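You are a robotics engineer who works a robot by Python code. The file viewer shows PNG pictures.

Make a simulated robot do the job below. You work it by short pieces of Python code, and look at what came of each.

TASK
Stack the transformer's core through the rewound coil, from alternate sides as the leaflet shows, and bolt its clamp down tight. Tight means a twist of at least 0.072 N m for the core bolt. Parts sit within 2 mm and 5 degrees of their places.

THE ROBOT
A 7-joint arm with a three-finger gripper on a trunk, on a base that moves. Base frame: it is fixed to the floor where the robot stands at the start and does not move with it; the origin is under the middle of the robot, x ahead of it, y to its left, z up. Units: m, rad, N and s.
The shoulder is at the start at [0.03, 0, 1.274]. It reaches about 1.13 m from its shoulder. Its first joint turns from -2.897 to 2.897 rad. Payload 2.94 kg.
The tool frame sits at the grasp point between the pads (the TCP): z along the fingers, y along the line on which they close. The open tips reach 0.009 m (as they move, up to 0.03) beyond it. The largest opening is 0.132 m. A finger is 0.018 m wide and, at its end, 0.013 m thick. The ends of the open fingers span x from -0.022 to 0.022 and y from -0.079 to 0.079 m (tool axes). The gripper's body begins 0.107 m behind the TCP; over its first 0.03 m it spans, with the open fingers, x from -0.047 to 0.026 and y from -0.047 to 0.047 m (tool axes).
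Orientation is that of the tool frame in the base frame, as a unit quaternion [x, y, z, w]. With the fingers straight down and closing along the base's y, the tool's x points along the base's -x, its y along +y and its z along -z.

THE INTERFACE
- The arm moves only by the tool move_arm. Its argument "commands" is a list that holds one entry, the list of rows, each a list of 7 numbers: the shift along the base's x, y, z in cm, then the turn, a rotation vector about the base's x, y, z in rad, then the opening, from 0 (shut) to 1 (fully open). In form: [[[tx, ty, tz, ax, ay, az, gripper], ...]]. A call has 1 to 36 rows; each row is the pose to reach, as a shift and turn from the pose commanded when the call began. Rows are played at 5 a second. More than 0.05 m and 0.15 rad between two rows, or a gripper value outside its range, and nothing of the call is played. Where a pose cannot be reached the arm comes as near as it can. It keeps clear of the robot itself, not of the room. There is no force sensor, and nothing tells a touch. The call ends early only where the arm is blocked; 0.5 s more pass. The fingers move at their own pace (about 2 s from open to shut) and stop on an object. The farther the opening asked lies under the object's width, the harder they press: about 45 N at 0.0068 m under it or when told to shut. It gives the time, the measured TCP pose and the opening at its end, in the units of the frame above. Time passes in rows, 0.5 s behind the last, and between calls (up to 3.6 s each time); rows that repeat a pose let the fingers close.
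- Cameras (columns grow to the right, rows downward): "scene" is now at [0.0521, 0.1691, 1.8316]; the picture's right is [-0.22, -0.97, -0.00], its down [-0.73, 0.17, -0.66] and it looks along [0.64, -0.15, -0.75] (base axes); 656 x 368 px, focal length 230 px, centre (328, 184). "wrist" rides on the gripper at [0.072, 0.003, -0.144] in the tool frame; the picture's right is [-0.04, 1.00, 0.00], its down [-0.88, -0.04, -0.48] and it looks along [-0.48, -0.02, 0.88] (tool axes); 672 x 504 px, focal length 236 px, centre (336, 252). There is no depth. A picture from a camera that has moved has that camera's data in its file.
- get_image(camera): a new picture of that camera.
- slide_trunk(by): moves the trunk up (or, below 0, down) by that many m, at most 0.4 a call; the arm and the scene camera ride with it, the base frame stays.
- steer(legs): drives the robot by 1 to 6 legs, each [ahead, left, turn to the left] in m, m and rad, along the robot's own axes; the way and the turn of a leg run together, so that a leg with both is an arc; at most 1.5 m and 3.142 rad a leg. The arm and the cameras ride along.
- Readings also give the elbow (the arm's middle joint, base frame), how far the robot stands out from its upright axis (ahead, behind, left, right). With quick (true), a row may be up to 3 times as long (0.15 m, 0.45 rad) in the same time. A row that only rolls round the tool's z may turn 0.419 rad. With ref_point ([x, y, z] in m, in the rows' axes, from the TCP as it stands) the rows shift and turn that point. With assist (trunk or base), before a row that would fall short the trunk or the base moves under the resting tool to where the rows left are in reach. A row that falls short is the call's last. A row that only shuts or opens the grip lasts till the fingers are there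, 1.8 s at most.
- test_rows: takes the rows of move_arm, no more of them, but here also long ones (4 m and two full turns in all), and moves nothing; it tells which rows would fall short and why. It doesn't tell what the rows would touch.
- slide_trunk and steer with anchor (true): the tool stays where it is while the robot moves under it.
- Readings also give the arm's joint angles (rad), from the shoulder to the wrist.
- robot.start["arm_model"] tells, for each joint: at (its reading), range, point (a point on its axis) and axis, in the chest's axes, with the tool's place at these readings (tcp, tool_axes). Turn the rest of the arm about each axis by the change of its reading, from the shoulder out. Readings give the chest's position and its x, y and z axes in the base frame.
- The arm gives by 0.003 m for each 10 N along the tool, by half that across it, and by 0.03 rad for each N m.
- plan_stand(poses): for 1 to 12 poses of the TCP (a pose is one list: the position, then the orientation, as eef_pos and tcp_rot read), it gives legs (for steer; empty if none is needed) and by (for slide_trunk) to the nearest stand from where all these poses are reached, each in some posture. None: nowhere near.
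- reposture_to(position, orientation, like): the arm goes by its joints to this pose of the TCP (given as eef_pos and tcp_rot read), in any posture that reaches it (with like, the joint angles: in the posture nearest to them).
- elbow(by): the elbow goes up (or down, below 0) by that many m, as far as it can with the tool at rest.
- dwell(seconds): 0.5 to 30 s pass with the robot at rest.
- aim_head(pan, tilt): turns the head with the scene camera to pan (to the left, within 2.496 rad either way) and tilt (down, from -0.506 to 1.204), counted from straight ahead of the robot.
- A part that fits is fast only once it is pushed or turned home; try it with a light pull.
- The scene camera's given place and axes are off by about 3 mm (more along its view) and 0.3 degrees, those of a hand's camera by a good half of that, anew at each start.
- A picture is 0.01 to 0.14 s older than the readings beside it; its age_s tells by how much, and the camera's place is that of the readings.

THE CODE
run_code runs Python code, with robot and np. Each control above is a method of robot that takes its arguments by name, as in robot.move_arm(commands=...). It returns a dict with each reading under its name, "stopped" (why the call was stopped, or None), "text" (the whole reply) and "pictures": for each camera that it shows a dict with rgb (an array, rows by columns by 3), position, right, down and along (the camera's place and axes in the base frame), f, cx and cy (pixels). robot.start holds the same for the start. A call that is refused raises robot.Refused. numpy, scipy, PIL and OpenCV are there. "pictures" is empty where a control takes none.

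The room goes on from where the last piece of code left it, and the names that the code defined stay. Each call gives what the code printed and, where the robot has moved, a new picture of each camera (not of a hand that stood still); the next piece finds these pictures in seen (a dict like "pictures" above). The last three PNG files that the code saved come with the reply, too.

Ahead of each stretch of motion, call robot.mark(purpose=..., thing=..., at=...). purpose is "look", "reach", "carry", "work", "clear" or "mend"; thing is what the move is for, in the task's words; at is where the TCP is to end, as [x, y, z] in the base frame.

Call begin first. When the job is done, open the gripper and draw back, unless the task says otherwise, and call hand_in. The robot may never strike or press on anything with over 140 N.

Request:
begin()

```text
The code runs in /workdir/runs/start0.
time_s: 0.0
eef_pos: [0.3845, -0.365, 1.0443]
tcp_rot: [0.0, 1.0, 0.0, -0.001]
width: 0.1319
joint angles: [0.803, 0.215, 0.539, 1.765, 0.002, 0.621, -0.803]
elbow: [0.1923, -0.1649, 1.6264]
trunk travel left (down, up): [-0.337, 0.203]
robot x, y, heading: [0.002, 0.001, -0.001]
stands out: [0.452, 0.27, 0.271, 0.454]
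chest position: [0.0047, -0.0016, 1.2718]
chest axes: [[1.0, 0.0, -0.0032], [0.0, 1.0, 0.0018], [0.0032, -0.0018, 1.0]]
head pan, tilt: [-0.227, 0.848]
at 0 s; pictures: scene, wrist
```

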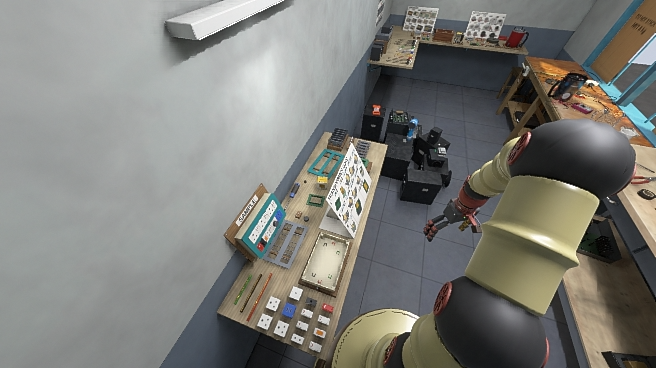

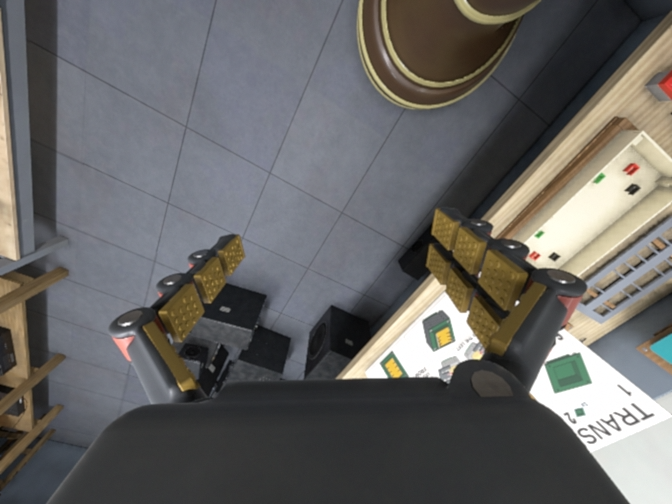

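```python
import os
print(os.getcwd(), os.listdir('.'))
s=robot.start
for k,v in s.items():
    if k!='pictures': print(k, v)
for k,p in s['pictures'].items():
    print(k,{a:(b if a!='rgb' else b.shape) for a,b in p.items()})
from PIL import Image
im=Image.fromarray(s['pictures']['scene']['rgb'])
im.crop((200,110,420,368)).resize((1100,1290),Image.LANCZOS).save('a.png')
```

```text
/workdir/runs/start0 ['now.json', '.link', '.new', '.mark', '.shown', 'printed.txt', 'pics']
stopped None
text time_s: 0.0
eef_pos: [0.3845, -0.365, 1.0443]
tcp_rot: [0.0, 1.0, 0.0, -0.001]
width: 0.1319
joint angles: [0.803, 0.215, 0.539, 1.765, 0.002, 0.621, -0.803]
elbow: [0.1923, -0.1649, 1.6264]
trunk travel left (down, up): [-0.337, 0.203]
robot x, y, heading: [0.002, 0.001, -0.001]
stands out: [0.452, 0.27, 0.271, 0.454]
chest position: [0.0047, -0.0016, 1.2718]
chest axes: [[1.0, 0.0, -0.0032], [0.0, 1.0, 0.0018], [0.0032, -0.0018, 1.0]]
head pan, tilt: [-0.227, 0.848]
time_s 0.0
eef_pos [0.3845, -0.365, 1.0443]
tcp_rot [0.0, 1.0, 0.0, -0.001]
width 0.1319
joint angles [0.803, 0.215, 0.539, 1.765, 0.002, 0.621, -0.803]
elbow [0.1923, -0.1649, 1.6264]
trunk travel left (down, up) [-0.337, 0.203]
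robot x, y, heading [0.002, 0.001, -0.001]
stands out [0.452, 0.27, 0.271, 0.454]
chest position [0.0047, -0.0016, 1.2718]
chest axes [[1.0, 0.0, -0.0032], [0.0, 1.0, 0.0018], [0.0032, -0.0018, 1.0]]
head pan, tilt [-0.227, 0.848]
arm_model {'at': [0.8025, 0.21468, 0.53931, 1.76418, 0.0014, 0.62116, -0.80372], 'range': [[-2.86234, 2.86234], [-1.46608, 2.05949], [-0.45379, 1.65806], [0.03491, 2.56563], [-2.86234, 2.86234], [-2.00713, 2.00713], [-3.00197, 3.00197]], 'point': [[0.0265, 0.002, -0.1768], [0.0259, 0.0023, 0.0012], [0.0583, -0.0315, 0.2198], [0.1853, -0.1631, 0.355], [0.2626, -0.243, 0.2724], [0.3772, -0.3612, 0.0451], [0.3776, -0.3614, -0.0249]], 'axis': [[0.0032, -0.0018, -1.0], [0.7191, 0.6949, 0.001], [0.7191, 0.6949, 0.001], [0.7191, 0.6949, 0.001], [0.4083, -0.4213, -0.8098], [0.7199, 0.6941, 0.0019], [0.0054, -0.0029, -1.0]], 'slides': [False, False, False, False, False, False, False], 'tcp': [0.3787, -0.362, -0.2229], 'tool_axes': [[-1.0, 0.0, -0.0054], [0.0, 1.0, -0.0029], [0.0054, -0.0029, -1.0]]}
scene {'position': array([0.0521, 0.1691, 1.8316]), 'right': array([-0.2248, -0.9744, -0.0011]), 'down': array([-0.7334,  0.1699, -0.6582]), 'along': array([ 0.6416, -0.1472, -0.7528]), 'f': 229.6, 'cx': 328.0, 'cy': 184.0, 'age_s': 0.046, 'rgb': (368, 656, 3)}
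wrist {'position': array([ 0.3131, -0.3645,  1.1895]), 'right': array([4.280e-02, 9.991e-01, 9.000e-04]), 'down': array([ 0.8794, -0.0381,  0.4747]), 'along': array([ 0.4743, -0.0196, -0.8802]), 'f': 236.5, 'cx': 336.0, 'cy': 252.0, 'age_s': 0.031, 'rgb': (504, 672, 3)}
at 0 s; pictures: a.png
```

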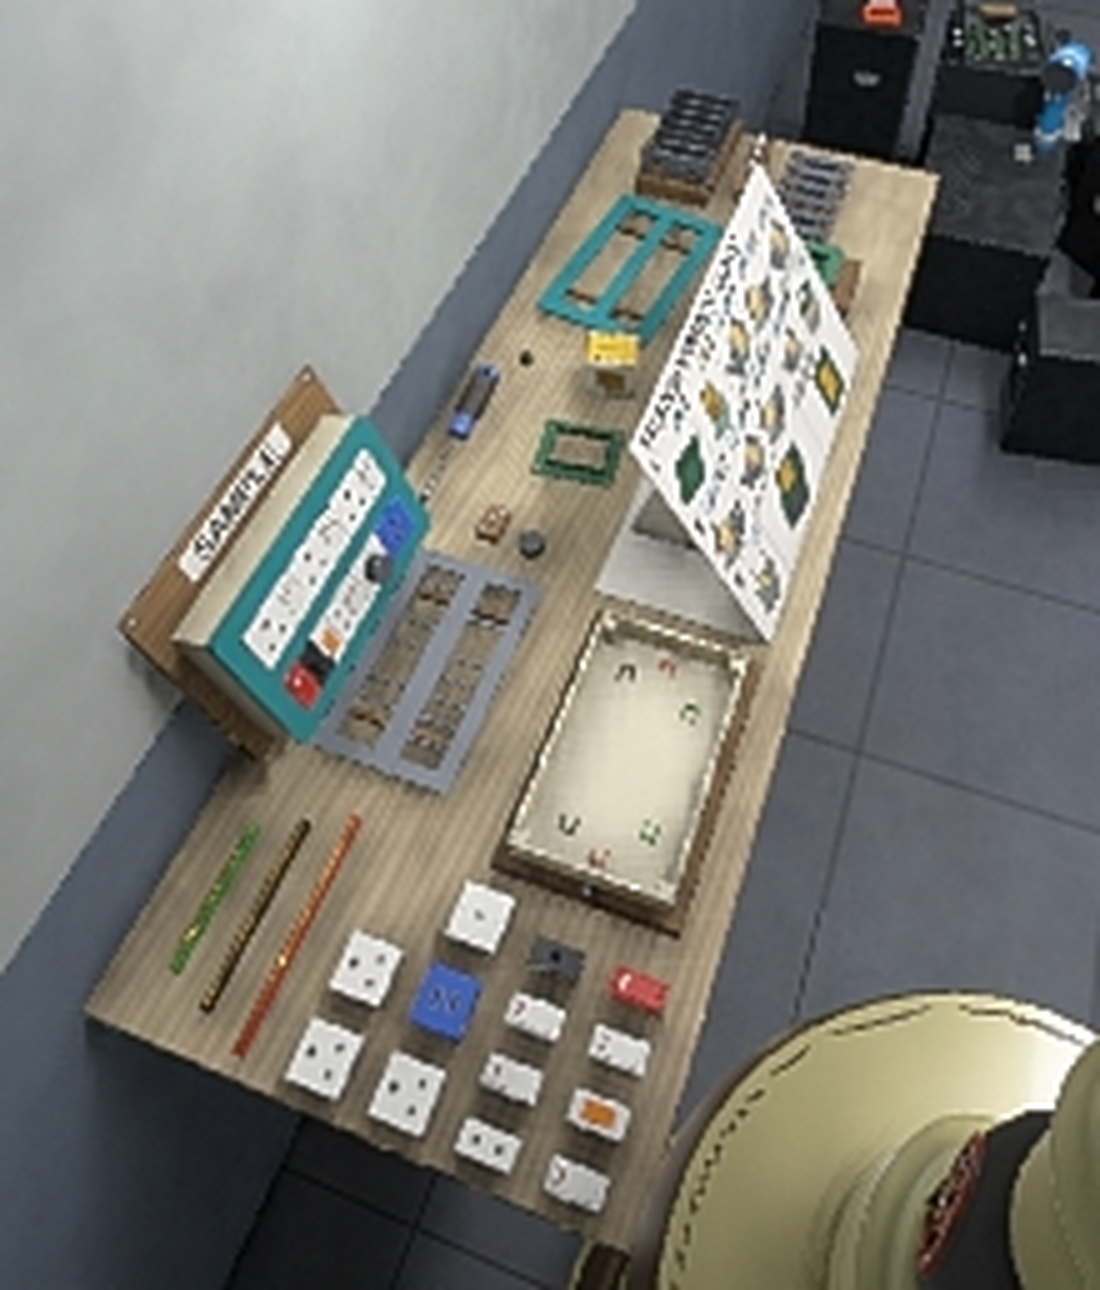

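```python
import numpy as np, cv2
from scipy.spatial.transform import Rotation as R
np.set_printoptions(precision=4,suppress=True,linewidth=150)
def ray(p,u,v):
    d=np.array(p['along'])+np.array(p['right'])*(u-p['cx'])/p['f']+np.array(p['down'])*(v-p['cy'])/p['f']
    return np.array(p['position']),d/np.linalg.norm(d)
def onz(p,u,v,z):
    o,d=ray(p,u,v); return o+d*(z-o[2])/d[2]
def proj(p,X):
    X=np.asarray(X,float)-np.array(p['position'])
    z=X@np.array(p['along'])
    return np.stack([p['cx']+p['f']*(X@np.array(p['right']))/z,p['cy']+p['f']*(X@np.array(p['down']))/z],-1)
def tri(obs):
    A=np.zeros((3,3));b=np.zeros(3)
    for p,u,v in obs:
        o,d=ray(p,u,v);M=np.eye(3)-np.outer(d,d);A+=M;b+=M@o
    X=np.linalg.solve(A,b)
    return X,[ (proj(p,X)-[u,v]).round(1) for p,u,v in obs]
def crop(p,box,sc,name,grid=0):
    rgb=p['rgb'] if isinstance(p,dict) else p
    x0,y0,x1,y1=box
    im=Image.fromarray(rgb).crop(box).resize(((x1-x0)*sc,(y1-y0)*sc),Image.BICUBIC)
    if grid:
        from PIL import ImageDraw
        d=ImageDraw.Draw(im)
        for x in range((x0//grid+1)*grid,x1,grid):
            X=(x-x0+.5)*sc; d.line([(X,0),(X,8)],fill=(255,0,0)); d.text((X+2,8),str(x),fill=(255,0,0))
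        for y in range((y0//grid+1)*grid,y1,grid):
            Y=(y-y0+.5)*sc; d.line([(0,Y),(8,Y)],fill=(255,0,0)); d.text((10,Y-5),str(y),fill=(255,0,0))
    im.save(name); return im
S0=s['pictures']['scene'];W0=s['pictures']['wrist']
for z in (0.7,0.8,0.9):
    print(z,[onz(S0,u,v,z) for u,v in [(218,312),(324,357),(326,132),(388,145),(354,238),(372,181),(365,163)]])
crop(W0,(336,0,672,504),3,'b.png',20)
crop(S0,(300,110,410,240),9,'a.png',10)
```

```text
0.7 [array([0.3963, 0.588 , 0.7   ]), array([0.1363, 0.1671, 0.7   ]), array([ 1.5697, -0.163 ,  0.7   ]), array([ 1.3004, -0.5909,  0.7   ]), array([ 0.6052, -0.1021,  0.7   ]), array([ 0.9765, -0.3419,  0.7   ]), array([ 1.1505, -0.3532,  0.7   ])]
0.8 [array([0.3659, 0.551 , 0.8   ]), array([0.1289, 0.1673, 0.8   ]), array([ 1.4356, -0.1337,  0.8   ]), array([ 1.1901, -0.5237,  0.8   ]), array([ 0.5563, -0.0782,  0.8   ]), array([ 0.8948, -0.2967,  0.8   ]), array([ 1.0534, -0.3071,  0.8   ])]
0.9 [array([0.3355, 0.514 , 0.9   ]), array([0.1214, 0.1675, 0.9   ]), array([ 1.3015, -0.1043,  0.9   ]), array([ 1.0798, -0.4566,  0.9   ]), array([ 0.5074, -0.0542,  0.9   ]), array([ 0.8131, -0.2516,  0.9   ]), array([ 0.9564, -0.2609,  0.9   ])]
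at 0 s; pictures: b.png, a.png
```

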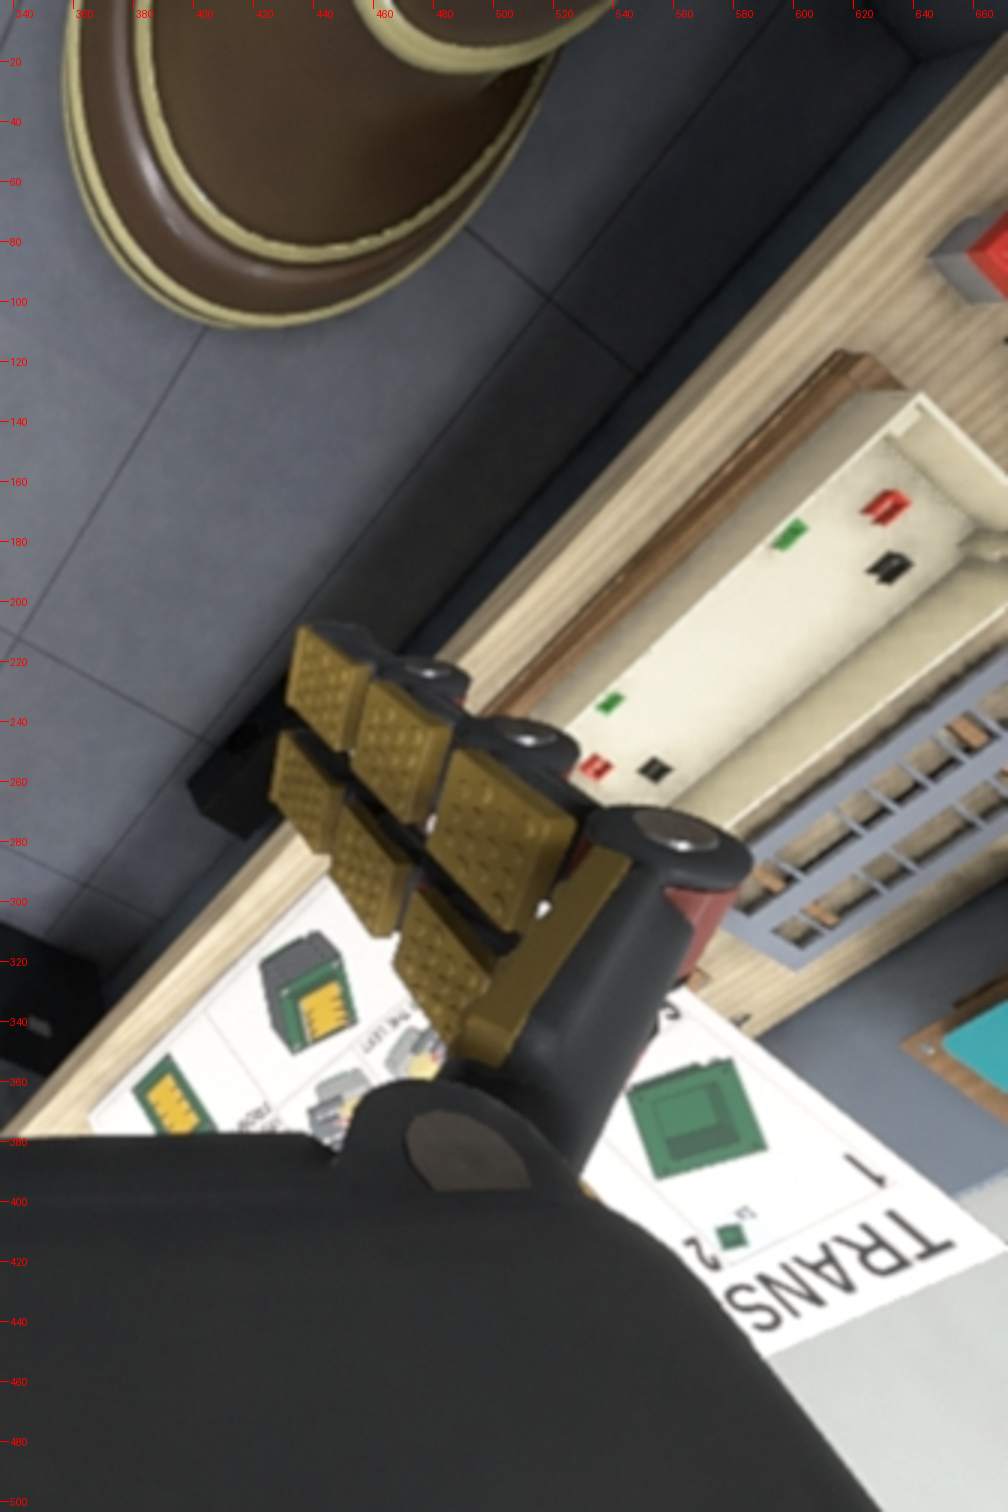

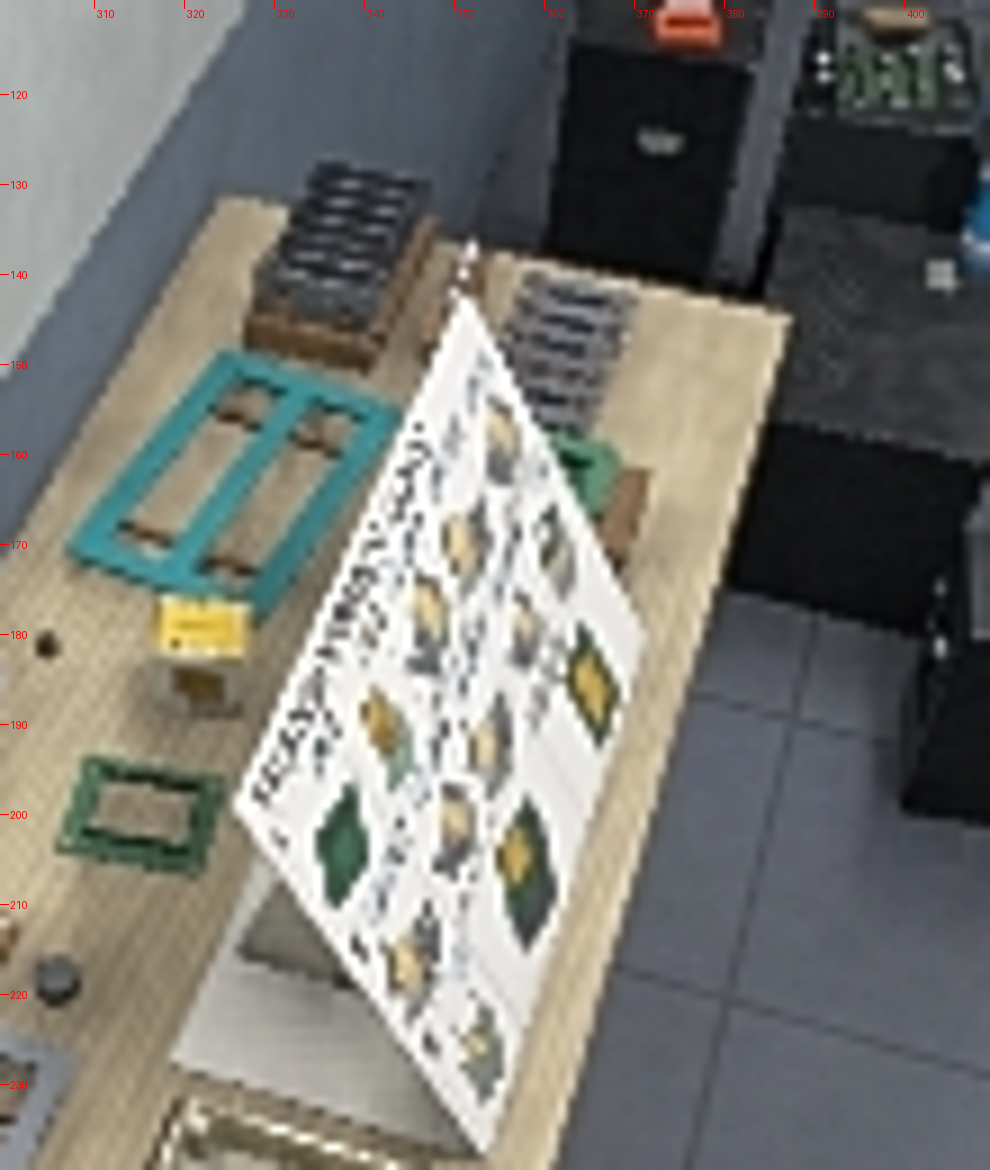

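```python
for a,b in [((324.5,244.1),(554,256)),((332.9,243.1),(534,255)),((337.5,252.1),(539,233)),((313.1,274.5),(632,188)),((319.1,281.1),(631,168)),((329.5,275.9),(598,178)),((325.5,198.5),(672,415)),((371.5,180.5),(365,371))]:
    print(tri([(S0,*a),(W0,*b)]))
for z in (0.75,0.78,):
  print(z)
  for n,(u,v) in dict(nl=(218,312),nr=(324,357),fl=(324,132),fr=(388,145),lf1=(354,238),lf2=(371.5,181),jig=(366,165),lam=(363,148),rack=(337,140),coil=(321,186),clamp=(315,200),nut=(306,218),sd=(295,190)).items():
    print(n,onz(S0,u,v,z))
for n,(u,v) in dict(a=(401,199),b=(432,204),c=(380,175),d=(448,185),e=(497,112),f=(560,265),g=(590,367)).items():
    print(n,onz(S0,u,v,0))
crop(S0,(328,0,656,368),4,'a.png',20)
```

```text
(array([0.5692, 0.0686, 0.7712]), [array([0.1, 0.4]), array([-0.1,  1. ])])
(array([0.5647, 0.0266, 0.7718]), [array([0.1, 0.4]), array([-0.1,  1. ])])
(array([0.5135, 0.0163, 0.7744]), [array([0. , 0.2]), array([-0.1,  0.5])])
(array([0.435 , 0.1512, 0.7715]), [array([0.1, 0.3]), array([-0.1,  0.9])])
(array([0.4003, 0.1304, 0.772 ]), [array([0.1, 0.3]), array([-0.1,  0.8])])
(array([0.4128, 0.08  , 0.7738]), [array([ 0., -0.]), array([-0., -0.])])
(array([0.6543, 0.0429, 1.0271]), [array([-0.1,  0.6]), array([-0.2,  2.3])])
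(array([ 0.9267, -0.3098,  0.7645]), [array([-0.1,  0.2]), array([-0.3,  0.6])])
0.75
nl [0.3811 0.5695 0.75  ]
nr [0.1326 0.1672 0.75  ]
fl [ 1.5062 -0.1331  0.75  ]
fr [ 1.2453 -0.5573  0.75  ]
lf1 [ 0.5807 -0.0902  0.75  ]
lf2 [ 0.9364 -0.3162  0.75  ]
jig [ 1.0819 -0.3303  0.75  ]
lam [ 1.2545 -0.3675  0.75  ]
rack [ 1.3868 -0.2071  0.75  ]
coil [0.9677 0.0037 0.75  ]
clamp [0.8691 0.0605 0.75  ]
nut [0.7576 0.1326 0.75  ]
sd [0.972  0.1653 0.75  ]
0.78
nl [0.372  0.5584 0.78  ]
nr [0.1303 0.1672 0.78  ]
fl [ 1.4659 -0.1248  0.78  ]
fr [ 1.2122 -0.5372  0.78  ]
lf1 [ 0.5661 -0.083   0.78  ]
lf2 [ 0.9118 -0.3028  0.78  ]
jig [ 1.0534 -0.3165  0.78  ]
lam [ 1.2211 -0.3526  0.78  ]
rack [ 1.3497 -0.1966  0.78  ]
coil [0.9423 0.0083 0.78  ]
clamp [0.8464 0.0635 0.78  ]
nut [0.738  0.1336 0.78  ]
sd [0.9465 0.1654 0.78  ]
a [ 1.2535 -0.8567  0.    ]
b [ 1.1274 -1.1273  0.    ]
c [ 1.6122 -0.7742 -0.    ]
d [ 1.3137 -1.4191  0.    ]
e [ 2.4156 -2.9026  0.    ]
f [ 0.3413 -1.8217  0.    ]
g [-0.2336 -1.4405  0.    ]
at 0 s; pictures: a.png
```

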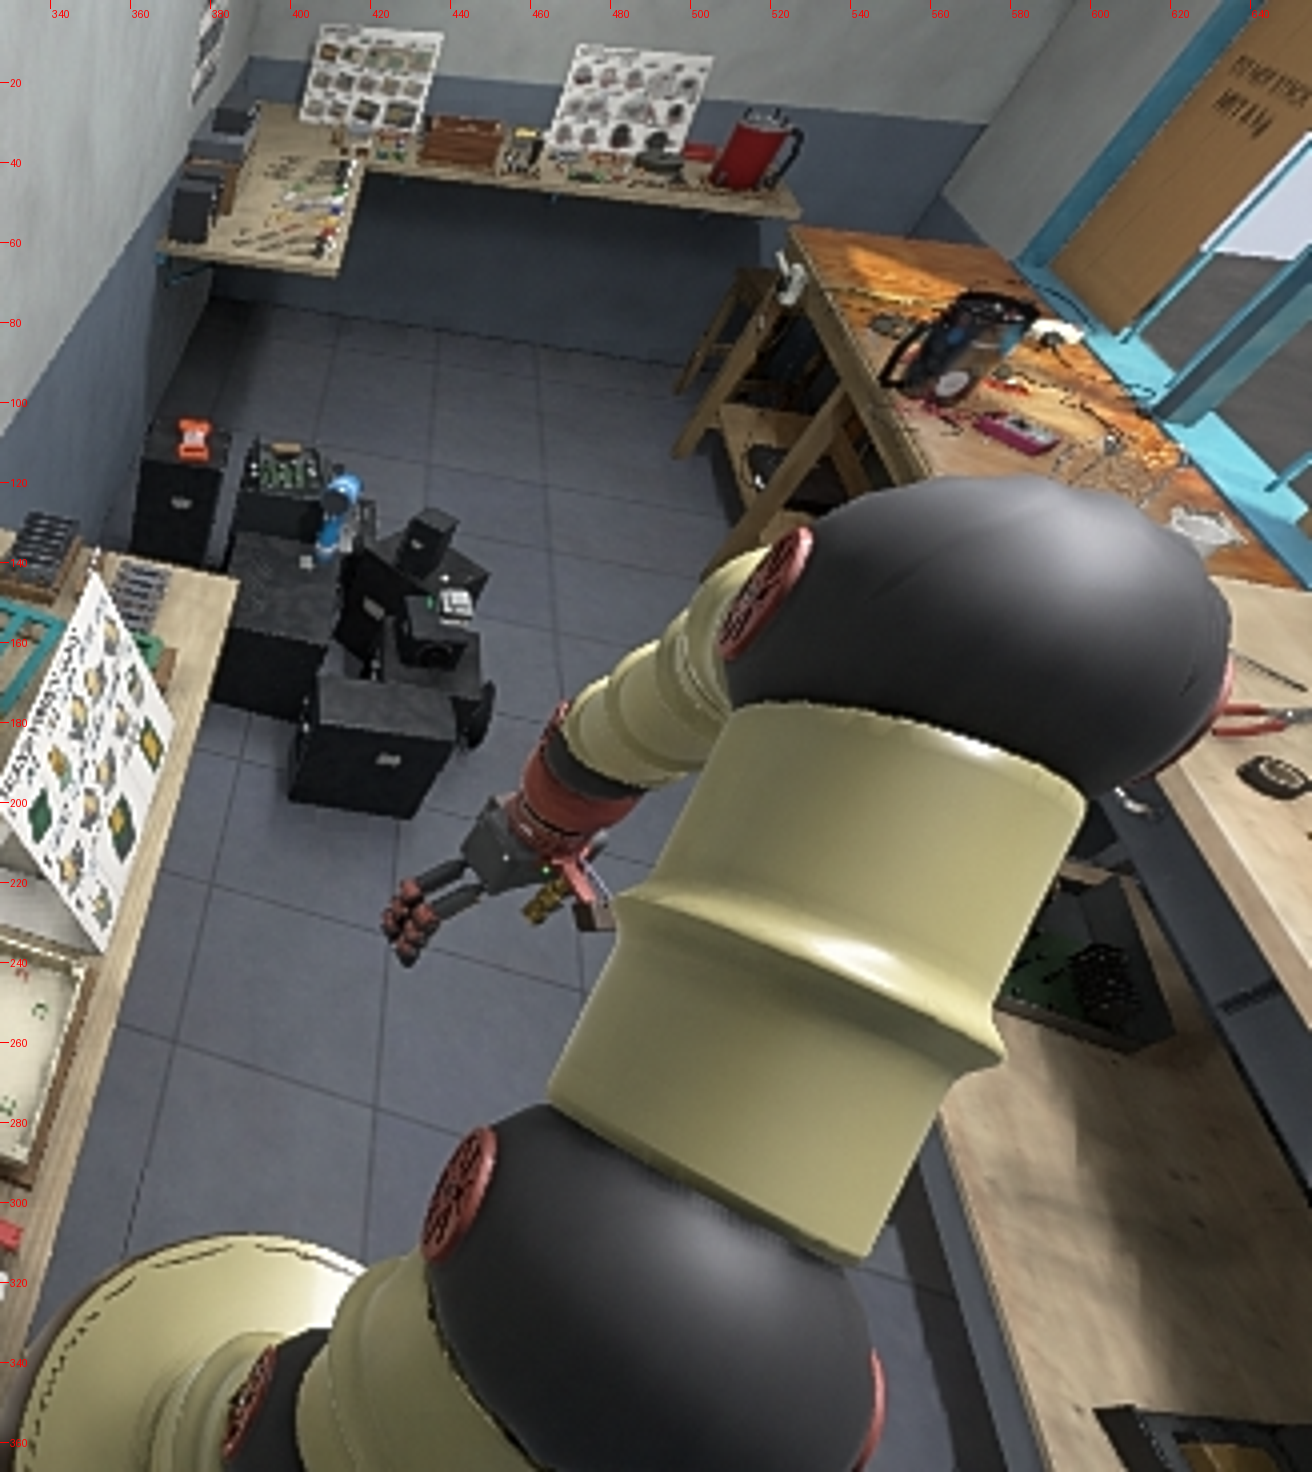

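```python
U=np.array([0.838,-0.545,0]);U/=np.linalg.norm(U);N=np.array([-U[1],U[0],0]);Z=np.array([0,0,1.])
def un(X): X=np.asarray(X);return np.array([X@U,X@N,X[2]])
for uv in [(398,262),(417,278),(426,228),(305,378),(330,307),(368,322),(265,295),(225,284)]:
    print(uv,un(onz(W0,*uv,0)),un(onz(W0,*uv,0.3)))
im=Image.fromarray(np.clip((W0['rgb']/255.)**0.6*255,0,255).astype(np.uint8))
crop(np.array(im),(150,150,520,400),3,'a.png',20)
```

```text
(398, 262) [0.8858 0.5385 0.    ] [0.7787 0.3687 0.3   ]
(417, 278) [0.9173 0.7076 0.    ] [0.8022 0.4951 0.3   ]
(426, 228) [0.6377 0.5372 0.    ] [0.5932 0.3677 0.3   ]
(305, 378) [2.1273 0.5623 0.    ] [1.7071 0.3865 0.3   ]
(330, 307) [1.3844 0.3664 0.    ] [1.1516 0.24   0.3   ]
(368, 322) [1.368 0.655 0.   ] [1.1393 0.4558 0.3   ]
(265, 295) [ 1.508  -0.0374  0.    ] [ 1.244 -0.062  0.3  ]
(225, 284) [ 1.5535 -0.2825  0.    ] [ 1.278  -0.2453  0.3   ]
at 0 s; pictures: a.png
```

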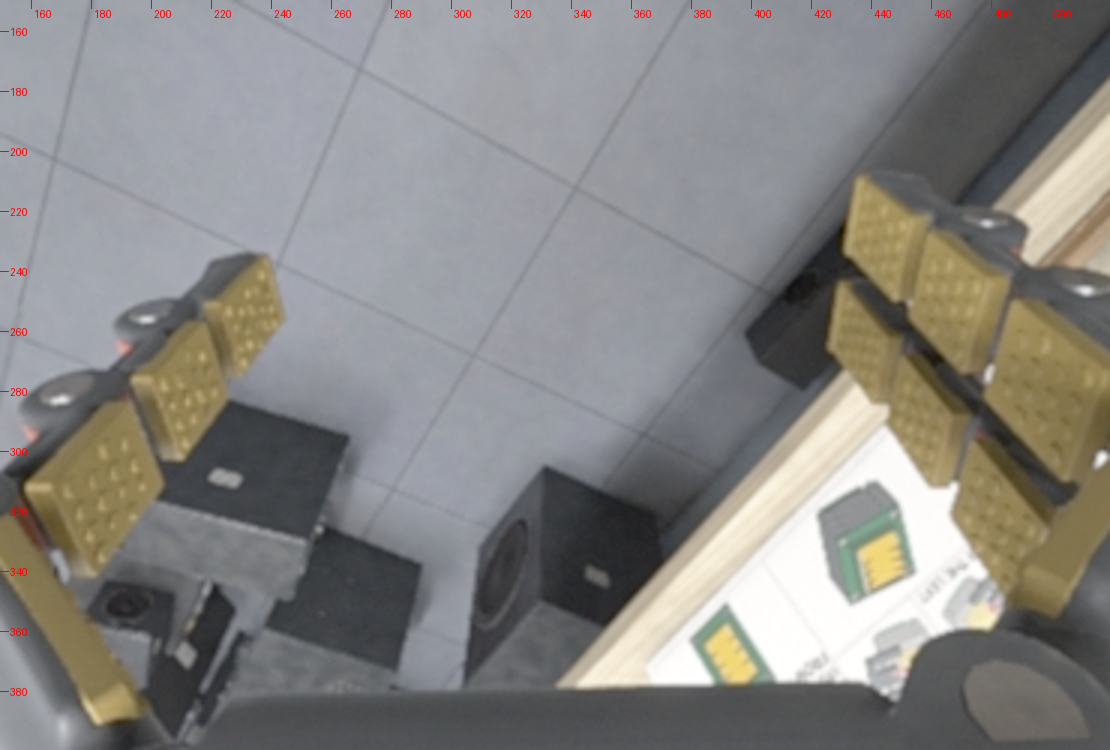

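```python
th=np.arctan2(N[1],N[0]); d=(0.95*U-0.15*N)[:2]
V=np.array([[np.sin(th),-(1-np.cos(th))],[1-np.cos(th),np.sin(th)]])/th
v=np.linalg.solve(V,d);print(th,d,v)
robot.mark(purpose="reach",thing="transformer parts on the bench",at=list(1.315*U+0.235*N+1.044*Z))
r=robot.steer(legs=[[float(v[0]),float(v[1]),float(th)]])
print(r['text'])
```

```text
0.9941694811303907 [ 0.7146 -0.6437] [ 0.3348 -0.945 ]
time_s: 5.0
eef_pos: [1.2189, -0.5287, 1.0438]
tcp_rot: [-0.469, 0.883, 0.0, -0.002]
width: 0.1319
joint angles: [0.801, 0.211, 0.539, 1.768, 0.0, 0.621, -0.801]
elbow: [0.9425, -0.5778, 1.6269]
trunk travel left (down, up): [-0.337, 0.203]
robot x, y, heading: [0.6981, -0.6422, 0.976]
stands out: [0.452, 0.287, 0.27, 0.455]
chest position: [0.7058, -0.6402, 1.2727]
chest axes: [[0.5611, 0.8277, -0.0039], [-0.8277, 0.5611, 0.0036], [0.0052, 0.0012, 1.0]]
head pan, tilt: [-0.227, 0.848]
cut short: leg 1
at 5 s; pictures: scene, wrist
```

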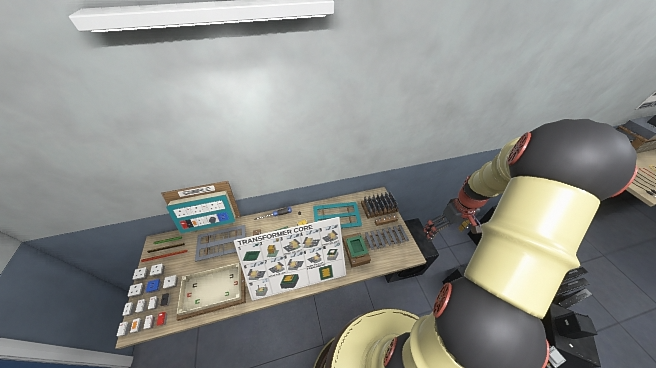

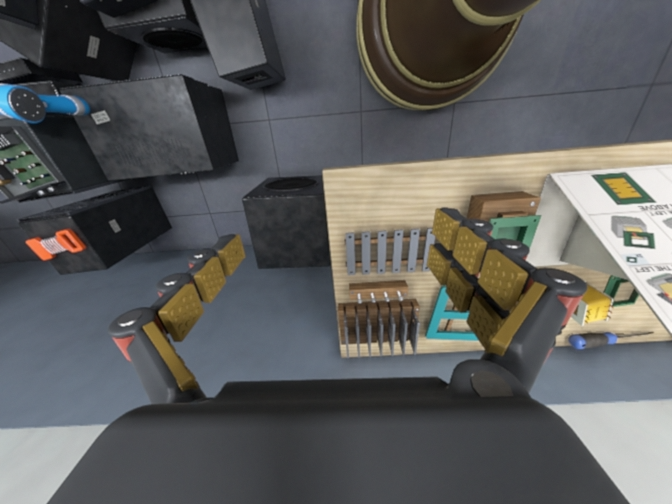

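```python
S1=seen['scene'];W1=seen['wrist']
print(r['stopped'], un([0.6981,-0.6422,0]))
for uv in [(284,80),(252,90),(221,76),(268,62),(265,0),(195,0),(238,160),(222,90)]:
    print(uv,un(onz(W1,*uv,0)),un(onz(W1,*uv,0.2)))
def gam(p,g=0.6): return np.clip((p['rgb']/255.)**g*255,0,255).astype(np.uint8)
crop(gam(W1),(0,0,560,280),2,'a.png',20)
crop(W1,(310,130,672,380),4,'b.png',20)
crop(S1,(220,175,440,310),7,'c.png',10)
```

```text
None [ 0.9353 -0.1578  0.    ]
(284, 80) [ 1.5054 -0.0256  0.    ] [1.472  0.0039 0.2   ]
(252, 90) [ 1.6441 -0.0002  0.    ] [1.5872 0.025  0.2   ]
(221, 76) [ 1.759  -0.0547  0.    ] [ 1.6828 -0.0203  0.2   ]
(268, 62) [ 1.5593 -0.0876  0.    ] [ 1.5167 -0.0477  0.2   ]
(265, 0) [ 1.5348 -0.2646  0.    ] [ 1.4964 -0.1949  0.2   ]
(195, 0) [ 1.7878 -0.2802  0.    ] [ 1.7067 -0.2079  0.2   ]
(238, 160) [1.7728 0.266  0.    ] [1.6943 0.2464 0.2   ]
(222, 90) [ 1.7686 -0.008   0.    ] [1.6908 0.0186 0.2   ]
at 5 s; pictures: a.png, b.png, c.png
```

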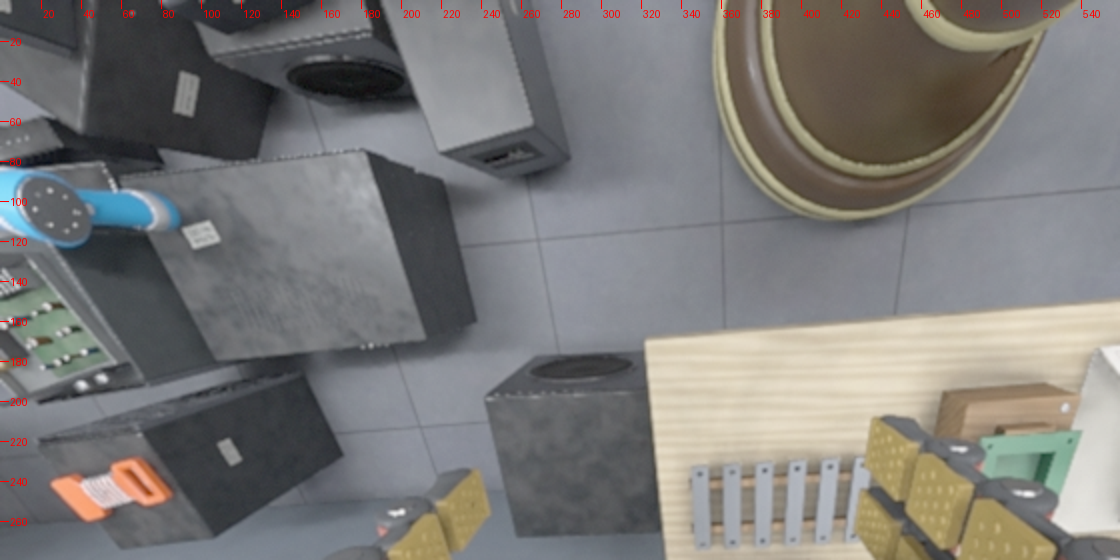

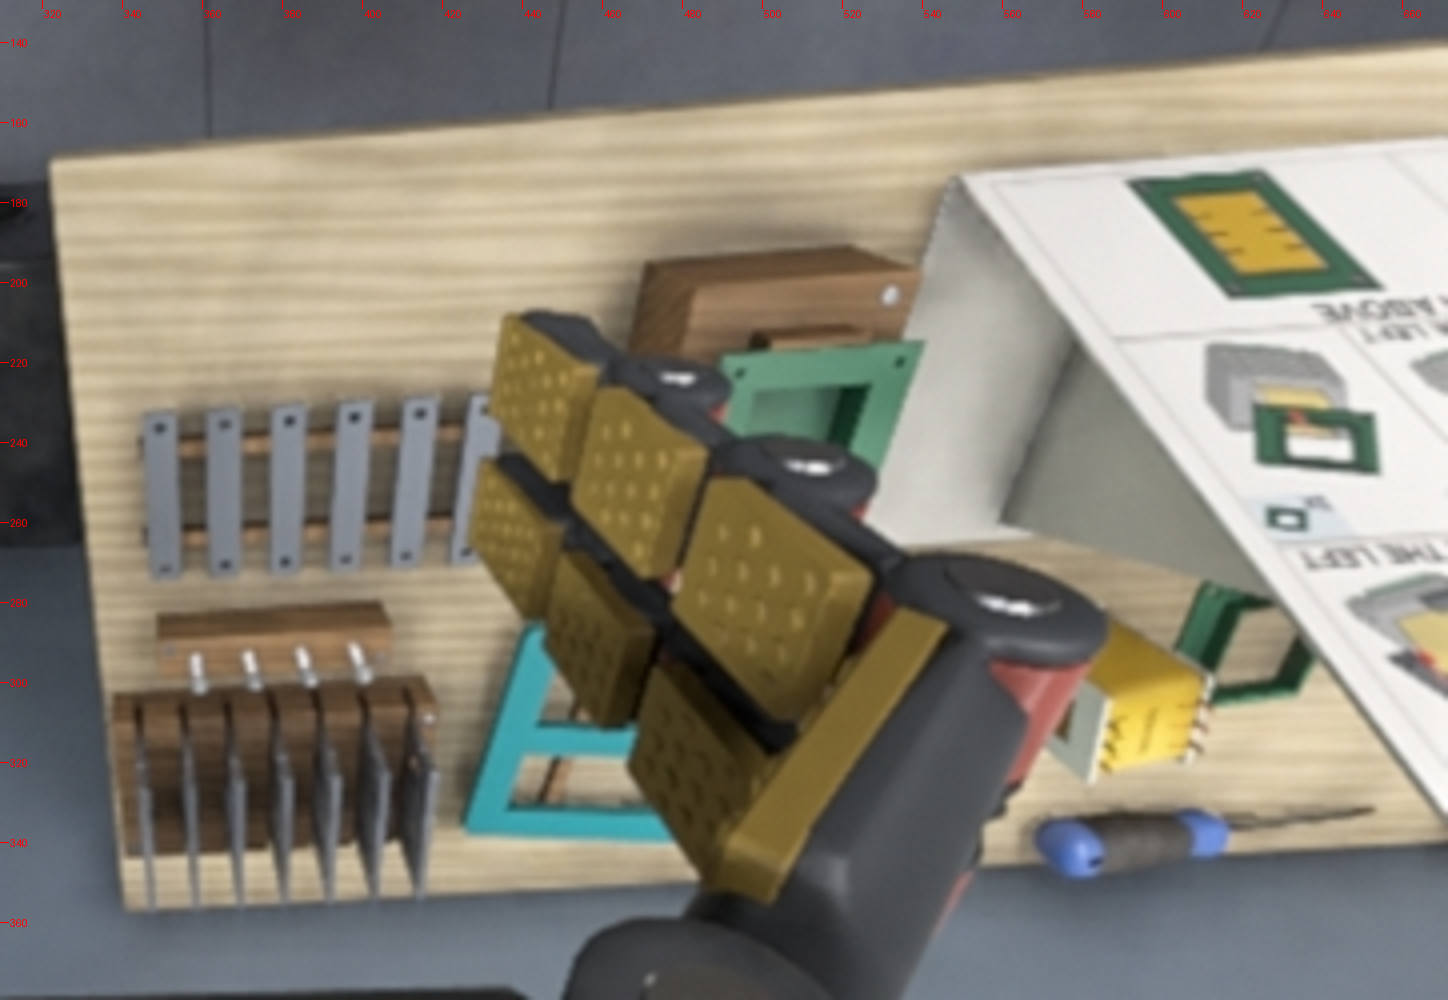

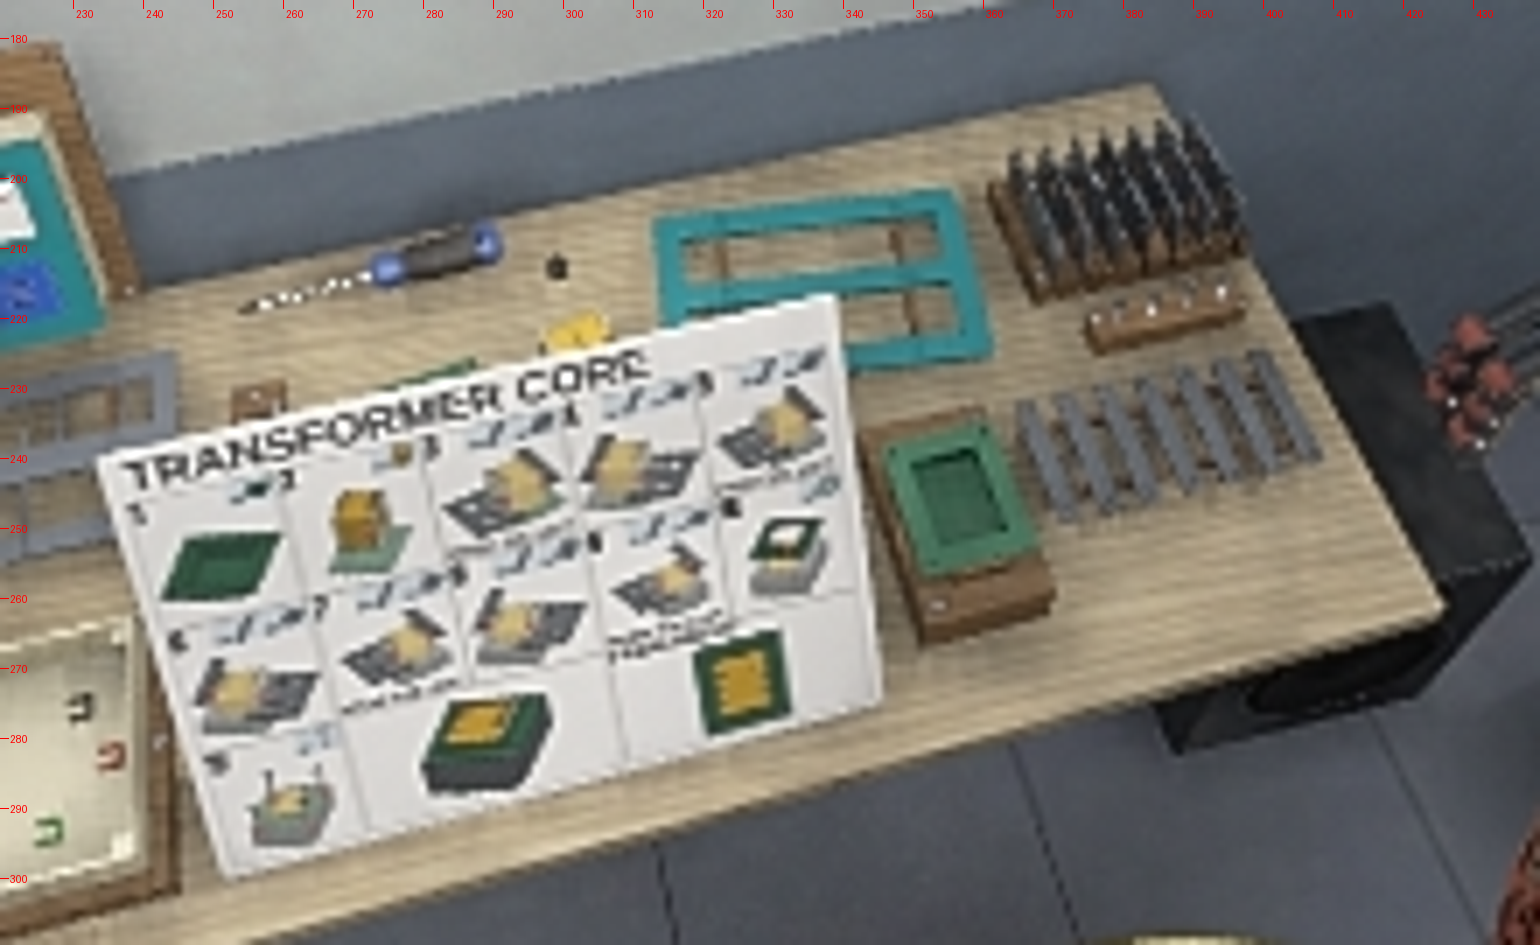

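```python
for a,b in [((425.5,261),(322,169)),((384,186.5),(340.5,357)),((345.5,274),(549,173)),((357.5,202),(426,336)),((359.5,236),(494,222.5)),((369.5,253),(534,219.7))]:
    X,e=tri([(S1,*a),(W1,*b)]);print(un(X),e)
print(un(onz(W1,322,169,.755)),un(onz(W1,671,140.5,.755)),un(onz(W1,340.5,357,.755)),un(onz(W1,671,340.5,.755)))
for uv in [(233,240),(338.5,216.5),(251.5,300),(345.5,274)]:
    print(un(onz(S1,*uv,1.027)),un(onz(S1,*uv,.76)))
print(r.keys())
print(robot.test_rows(commands=[[[0,0,0,0,0,0,1]]])['text'])
```

```text
[1.3333 0.2182 0.7539] [array([0.3, 0.4]), array([0.5, 1.3])]
[1.3276 0.7085 0.7538] [array([ 0., -0.]), array([ 0.1, -0.1])]
[0.9399 0.249  0.763 ] [array([0.2, 0.7]), array([-0. ,  1.8])]
[1.1182 0.6112 0.7851] [array([-0.1,  0.5]), array([-0.3,  1.1])]
[1.0456 0.3458 0.8291] [array([2.5, 7.9]), array([ 1.7, 22.4])]
[1.0473 0.2751 0.8877] [array([-0.2, -0.7]), array([ 0.1, -2.3])]
[1.3338 0.2158 0.755 ] [0.7497 0.2072 0.755 ] [1.3277 0.7074 0.755 ] [0.4609 0.7005 0.755 ]
[0.517  0.3944 1.027 ] [0.4327 0.5584 0.76  ]
[0.9388 0.3977 1.027 ] [0.9944 0.5628 0.76  ]
[0.5794 0.1599 1.027 ] [0.5158 0.2461 0.76  ]
[0.8982 0.1652 1.027 ] [0.9403 0.2532 0.76  ]
dict_keys(['stopped', 'text', 'time_s', 'eef_pos', 'tcp_rot', 'width', 'joint angles', 'elbow', 'trunk travel left (down, up)', 'robot x, y, heading', 'stands out', 'chest position', 'chest axes', 'head pan, tilt', 'cut short', 'pictures'])
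every row is in reach
at 5 s; pictures: scene, wrist
```

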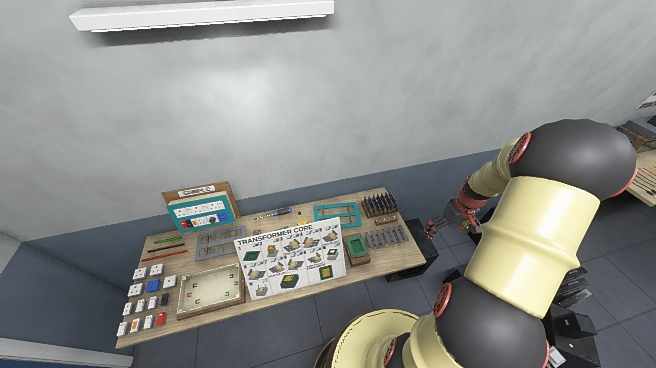

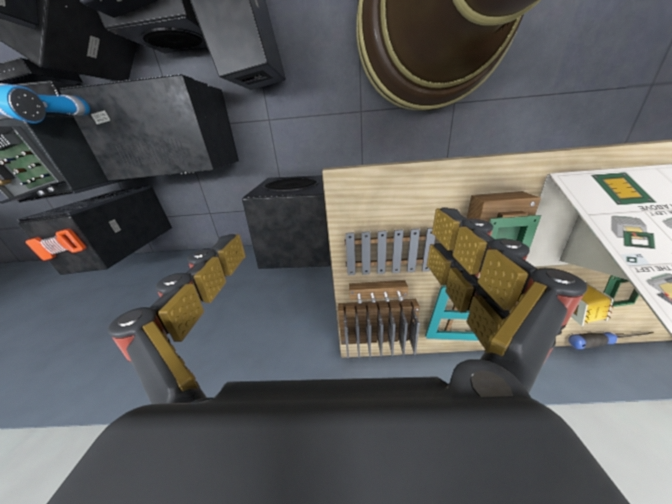

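```python
from scipy.spatial.transform import Slerp
ang=np.arctan2(U[1],U[0])+0.0125
Bm=R.from_rotvec([0,0,ang]).as_matrix()   # bench axes in base frame
def toB(p):
    q=dict(p)
    for k in ('position','right','down','along'): q[k]=Bm.T@np.array(p[k])
    return q
R0=np.array([[0,-1,0],[-1,0,0],[0,0,-1.]])
def rot(ax,deg): return R.from_rotvec(np.array({'x':[1,0,0],'y':[0,1,0],'z':[0,0,1]}[ax])*np.radians(deg)).as_matrix()
def ori(yaw=0,tilt=0,roll=0): return rot('z',yaw)@rot('x',tilt)@rot('y',roll)@R0
def meas(r): return Bm.T@np.array(r['eef_pos']),Bm.T@R.from_quat(r['tcp_rot']).as_matrix()
class St: pass
st=St(); st.p,st.R=meas(r); st.g=1.0; st.r=r
PICS=[]
def plan(wps,v=0.04,w=0.13,ease=True):
    """wps: list of (pos,R,grip[,v]) ; returns list of (p,R,g)"""
    out=[];p,Rr,g=st.p,st.R,st.g
    for wp in wps:
        p1=p if wp[0] is None else np.array(wp[0],float);R1=Rr if wp[1] is None else wp[1];g1=g if wp[2] is None else wp[2]
        vv=wp[3] if len(wp)>3 else v
        rv=R.from_matrix(R1@Rr.T).as_rotvec()
        n=max(1,int(np.ceil(np.linalg.norm(p1-p)/vv-1e-6)),int(np.ceil(np.linalg.norm(rv)/w-1e-6)))
        for i in range(1,n+1):
            t=i/n; out.append((p+(p1-p)*t,R.from_rotvec(rv*t).as_matrix()@Rr,g1))
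        p,Rr,g=p1,R1,g1
    return out
def rows_of(seq):
    return [[float(x) for x in list(100*(Bm@(p-st.p)))+list(Bm@R.from_matrix(Rr@st.R.T).as_rotvec())+[g]] for p,Rr,g in seq]
def test(wps,**k):
    seq=plan(wps,**k)
    if len(seq)>36: seq=[seq[int(round(i))] for i in np.linspace(0,len(seq)-1,36)]
    print(robot.test_rows(commands=[rows_of(seq)])['text'])
def report(r):
    p,Rr=meas(r)
    print('t',r['time_s'],'tcp',p,'err mm',((p-st.p)*1000).round(1),'rot err deg',np.degrees(R.from_matrix(Rr@st.R.T).as_rotvec()).round(2),'w',r['width'],'q',r['joint angles'],'stop',r['stopped'])
def play(seq,**kw):
    for i in range(0,len(seq),36):
        ch=seq[i:i+36]
        r=robot.move_arm(commands=[rows_of(ch)],**kw); st.r=r
        st.p,st.R,st.g=ch[-1]
        extra=[k for k in r if k not in BASEKEYS]
        if r['stopped'] or extra:
            print('!!',r['text']); report(r)
            if r['stopped'] or any('short' in k for k in extra):
                st.p,st.R=meas(r); return r
    report(r); return r
BASEKEYS=set(r.keys())-{'cut short'}
def go(wps,v=0.04,w=0.13,**kw): return play(plan(wps,v,w),**kw)
def mark(purpose,thing,at): robot.mark(purpose=purpose,thing=thing,at=[float(x) for x in Bm@np.array(at,float)])
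def snap(cam='wrist'):
    q=robot.get_image(camera=cam); p=toB(q['pictures'][cam]); p['tcp'],p['R']=meas(q if 'eef_pos' in q else st.r); p['w']=st.r['width']; PICS.append(p); return p
S0b,W0b,S1b,W1b=map(toB,(S0,W0,S1,W1))
print(st.p,st.R, Bm.T@np.array([0.6981,-0.6422,0]))
print(onz(S1b,233,240,1.027),onz(S1b,338.5,216.5,1.027),onz(S1b,251.5,300,.76),onz(S1b,345.5,274,.76))
test([((1.10,0.25,1.02),ori(0,5),1),((0.735,0.275,0.985),ori(0,30),1)])
```

```text
[1.3127 0.2049 1.0438] [[-0.0302 -0.9995 -0.002 ]
 [-0.9995  0.0302 -0.0035]
 [ 0.0035  0.0019 -1.    ]] [ 0.9333 -0.1694  0.    ]
[0.5219 0.3879 1.027 ] [0.9437 0.3859 1.027 ] [0.5188 0.2396 0.76  ] [0.9434 0.2414 0.76  ]
every row is in reach
at 5 s; pictures: scene, wrist
```

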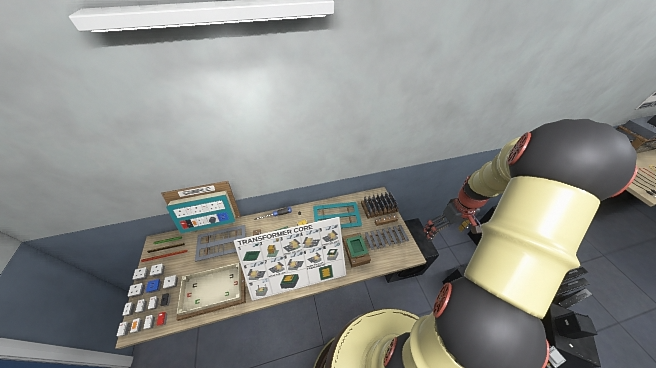

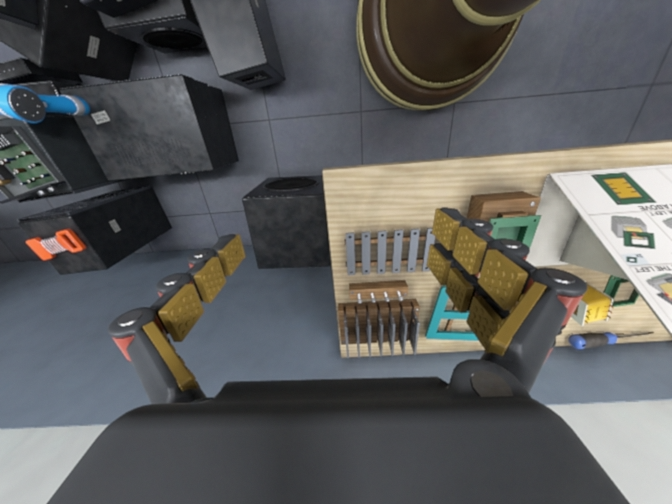

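```python
mark("look","leaflet",(0.735,0.265,0.985))
go([((1.10,0.275,0.96),ori(0,3),1)])
A1=snap()
go([((0.735,0.265,0.985),ori(0,30),1)])
A2=snap()
crop(A1,(120,40,560,380),3,'a.png',20)
Image.fromarray(A2['rgb'][::-1,::-1]).crop((40,170,632,504)).resize((592*3,334*3),Image.LANCZOS).save('b.png')
```

```text
!! time_s: 7.5
eef_pos: [1.0725, -0.3556, 0.961]
tcp_rot: [-0.481, 0.877, 0.012, 0.023]
width: 0.1319
joint angles: [0.356, 0.19, 0.689, 1.904, 0.063, 0.307, -0.445]
elbow: [0.9125, -0.4779, 1.6027]
joints allow a turn about the tool's z of: [3.491, -2.443]
trunk travel left (down, up): [-0.337, 0.203]
robot x, y, heading: [0.6976, -0.6421, 0.974]
stands out: [0.495, 0.287, 0.274, 0.27]
chest position: [0.7026, -0.6388, 1.2726]
chest axes: [[0.5614, 0.8275, -0.0037], [-0.8275, 0.5614, 0.0003], [0.0023, 0.0029, 1.0]]
head pan, tilt: [-0.227, 0.848]
t 7.5 tcp [1.0965 0.2729 0.961 ] err mm [-3.5 -2.1  1. ] rot err deg [-0.03 -0.06 -0.19] w 0.1319 q [0.356, 0.19, 0.689, 1.904, 0.063, 0.307, -0.445] stop None
t 7.5 tcp [1.0965 0.2729 0.961 ] err mm [-3.5 -2.1  1. ] rot err deg [-0.03 -0.06 -0.19] w 0.1319 q [0.356, 0.19, 0.689, 1.904, 0.063, 0.307, -0.445] stop None
!! time_s: 10.1
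eef_pos: [0.76, -0.1686, 0.9881]
tcp_rot: [-0.465, 0.846, 0.125, 0.228]
width: 0.1319
joint angles: [-0.679, 0.143, 0.653, 2.175, 0.883, -0.403, -0.26]
elbow: [0.6984, -0.3967, 1.6214]
joints allow a turn about the tool's z of: [4.538, -2.793]
trunk travel left (down, up): [-0.337, 0.203]
robot x, y, heading: [0.6976, -0.6421, 0.974]
stands out: [0.447, 0.287, 0.303, 0.27]
chest position: [0.6977, -0.6362, 1.2725]
chest axes: [[0.5614, 0.8275, -0.003], [-0.8275, 0.5614, -0.0025], [-0.0004, 0.0038, 1.0]]
head pan, tilt: [-0.227, 0.848]
t 10.1 tcp [0.7324 0.2639 0.9881] err mm [-2.6 -1.1  3.1] rot err deg [ 0.15 -0.03 -0.1 ] w 0.1319 q [-0.679, 0.143, 0.653, 2.175, 0.883, -0.403, -0.26] stop None
t 10.1 tcp [0.7324 0.2639 0.9881] err mm [-2.6 -1.1  3.1] rot err deg [ 0.15 -0.03 -0.1 ] w 0.1319 q [-0.679, 0.143, 0.653, 2.175, 0.883, -0.403, -0.26] stop None
at 10 s; pictures: scene, wrist, a.png, b.png
```

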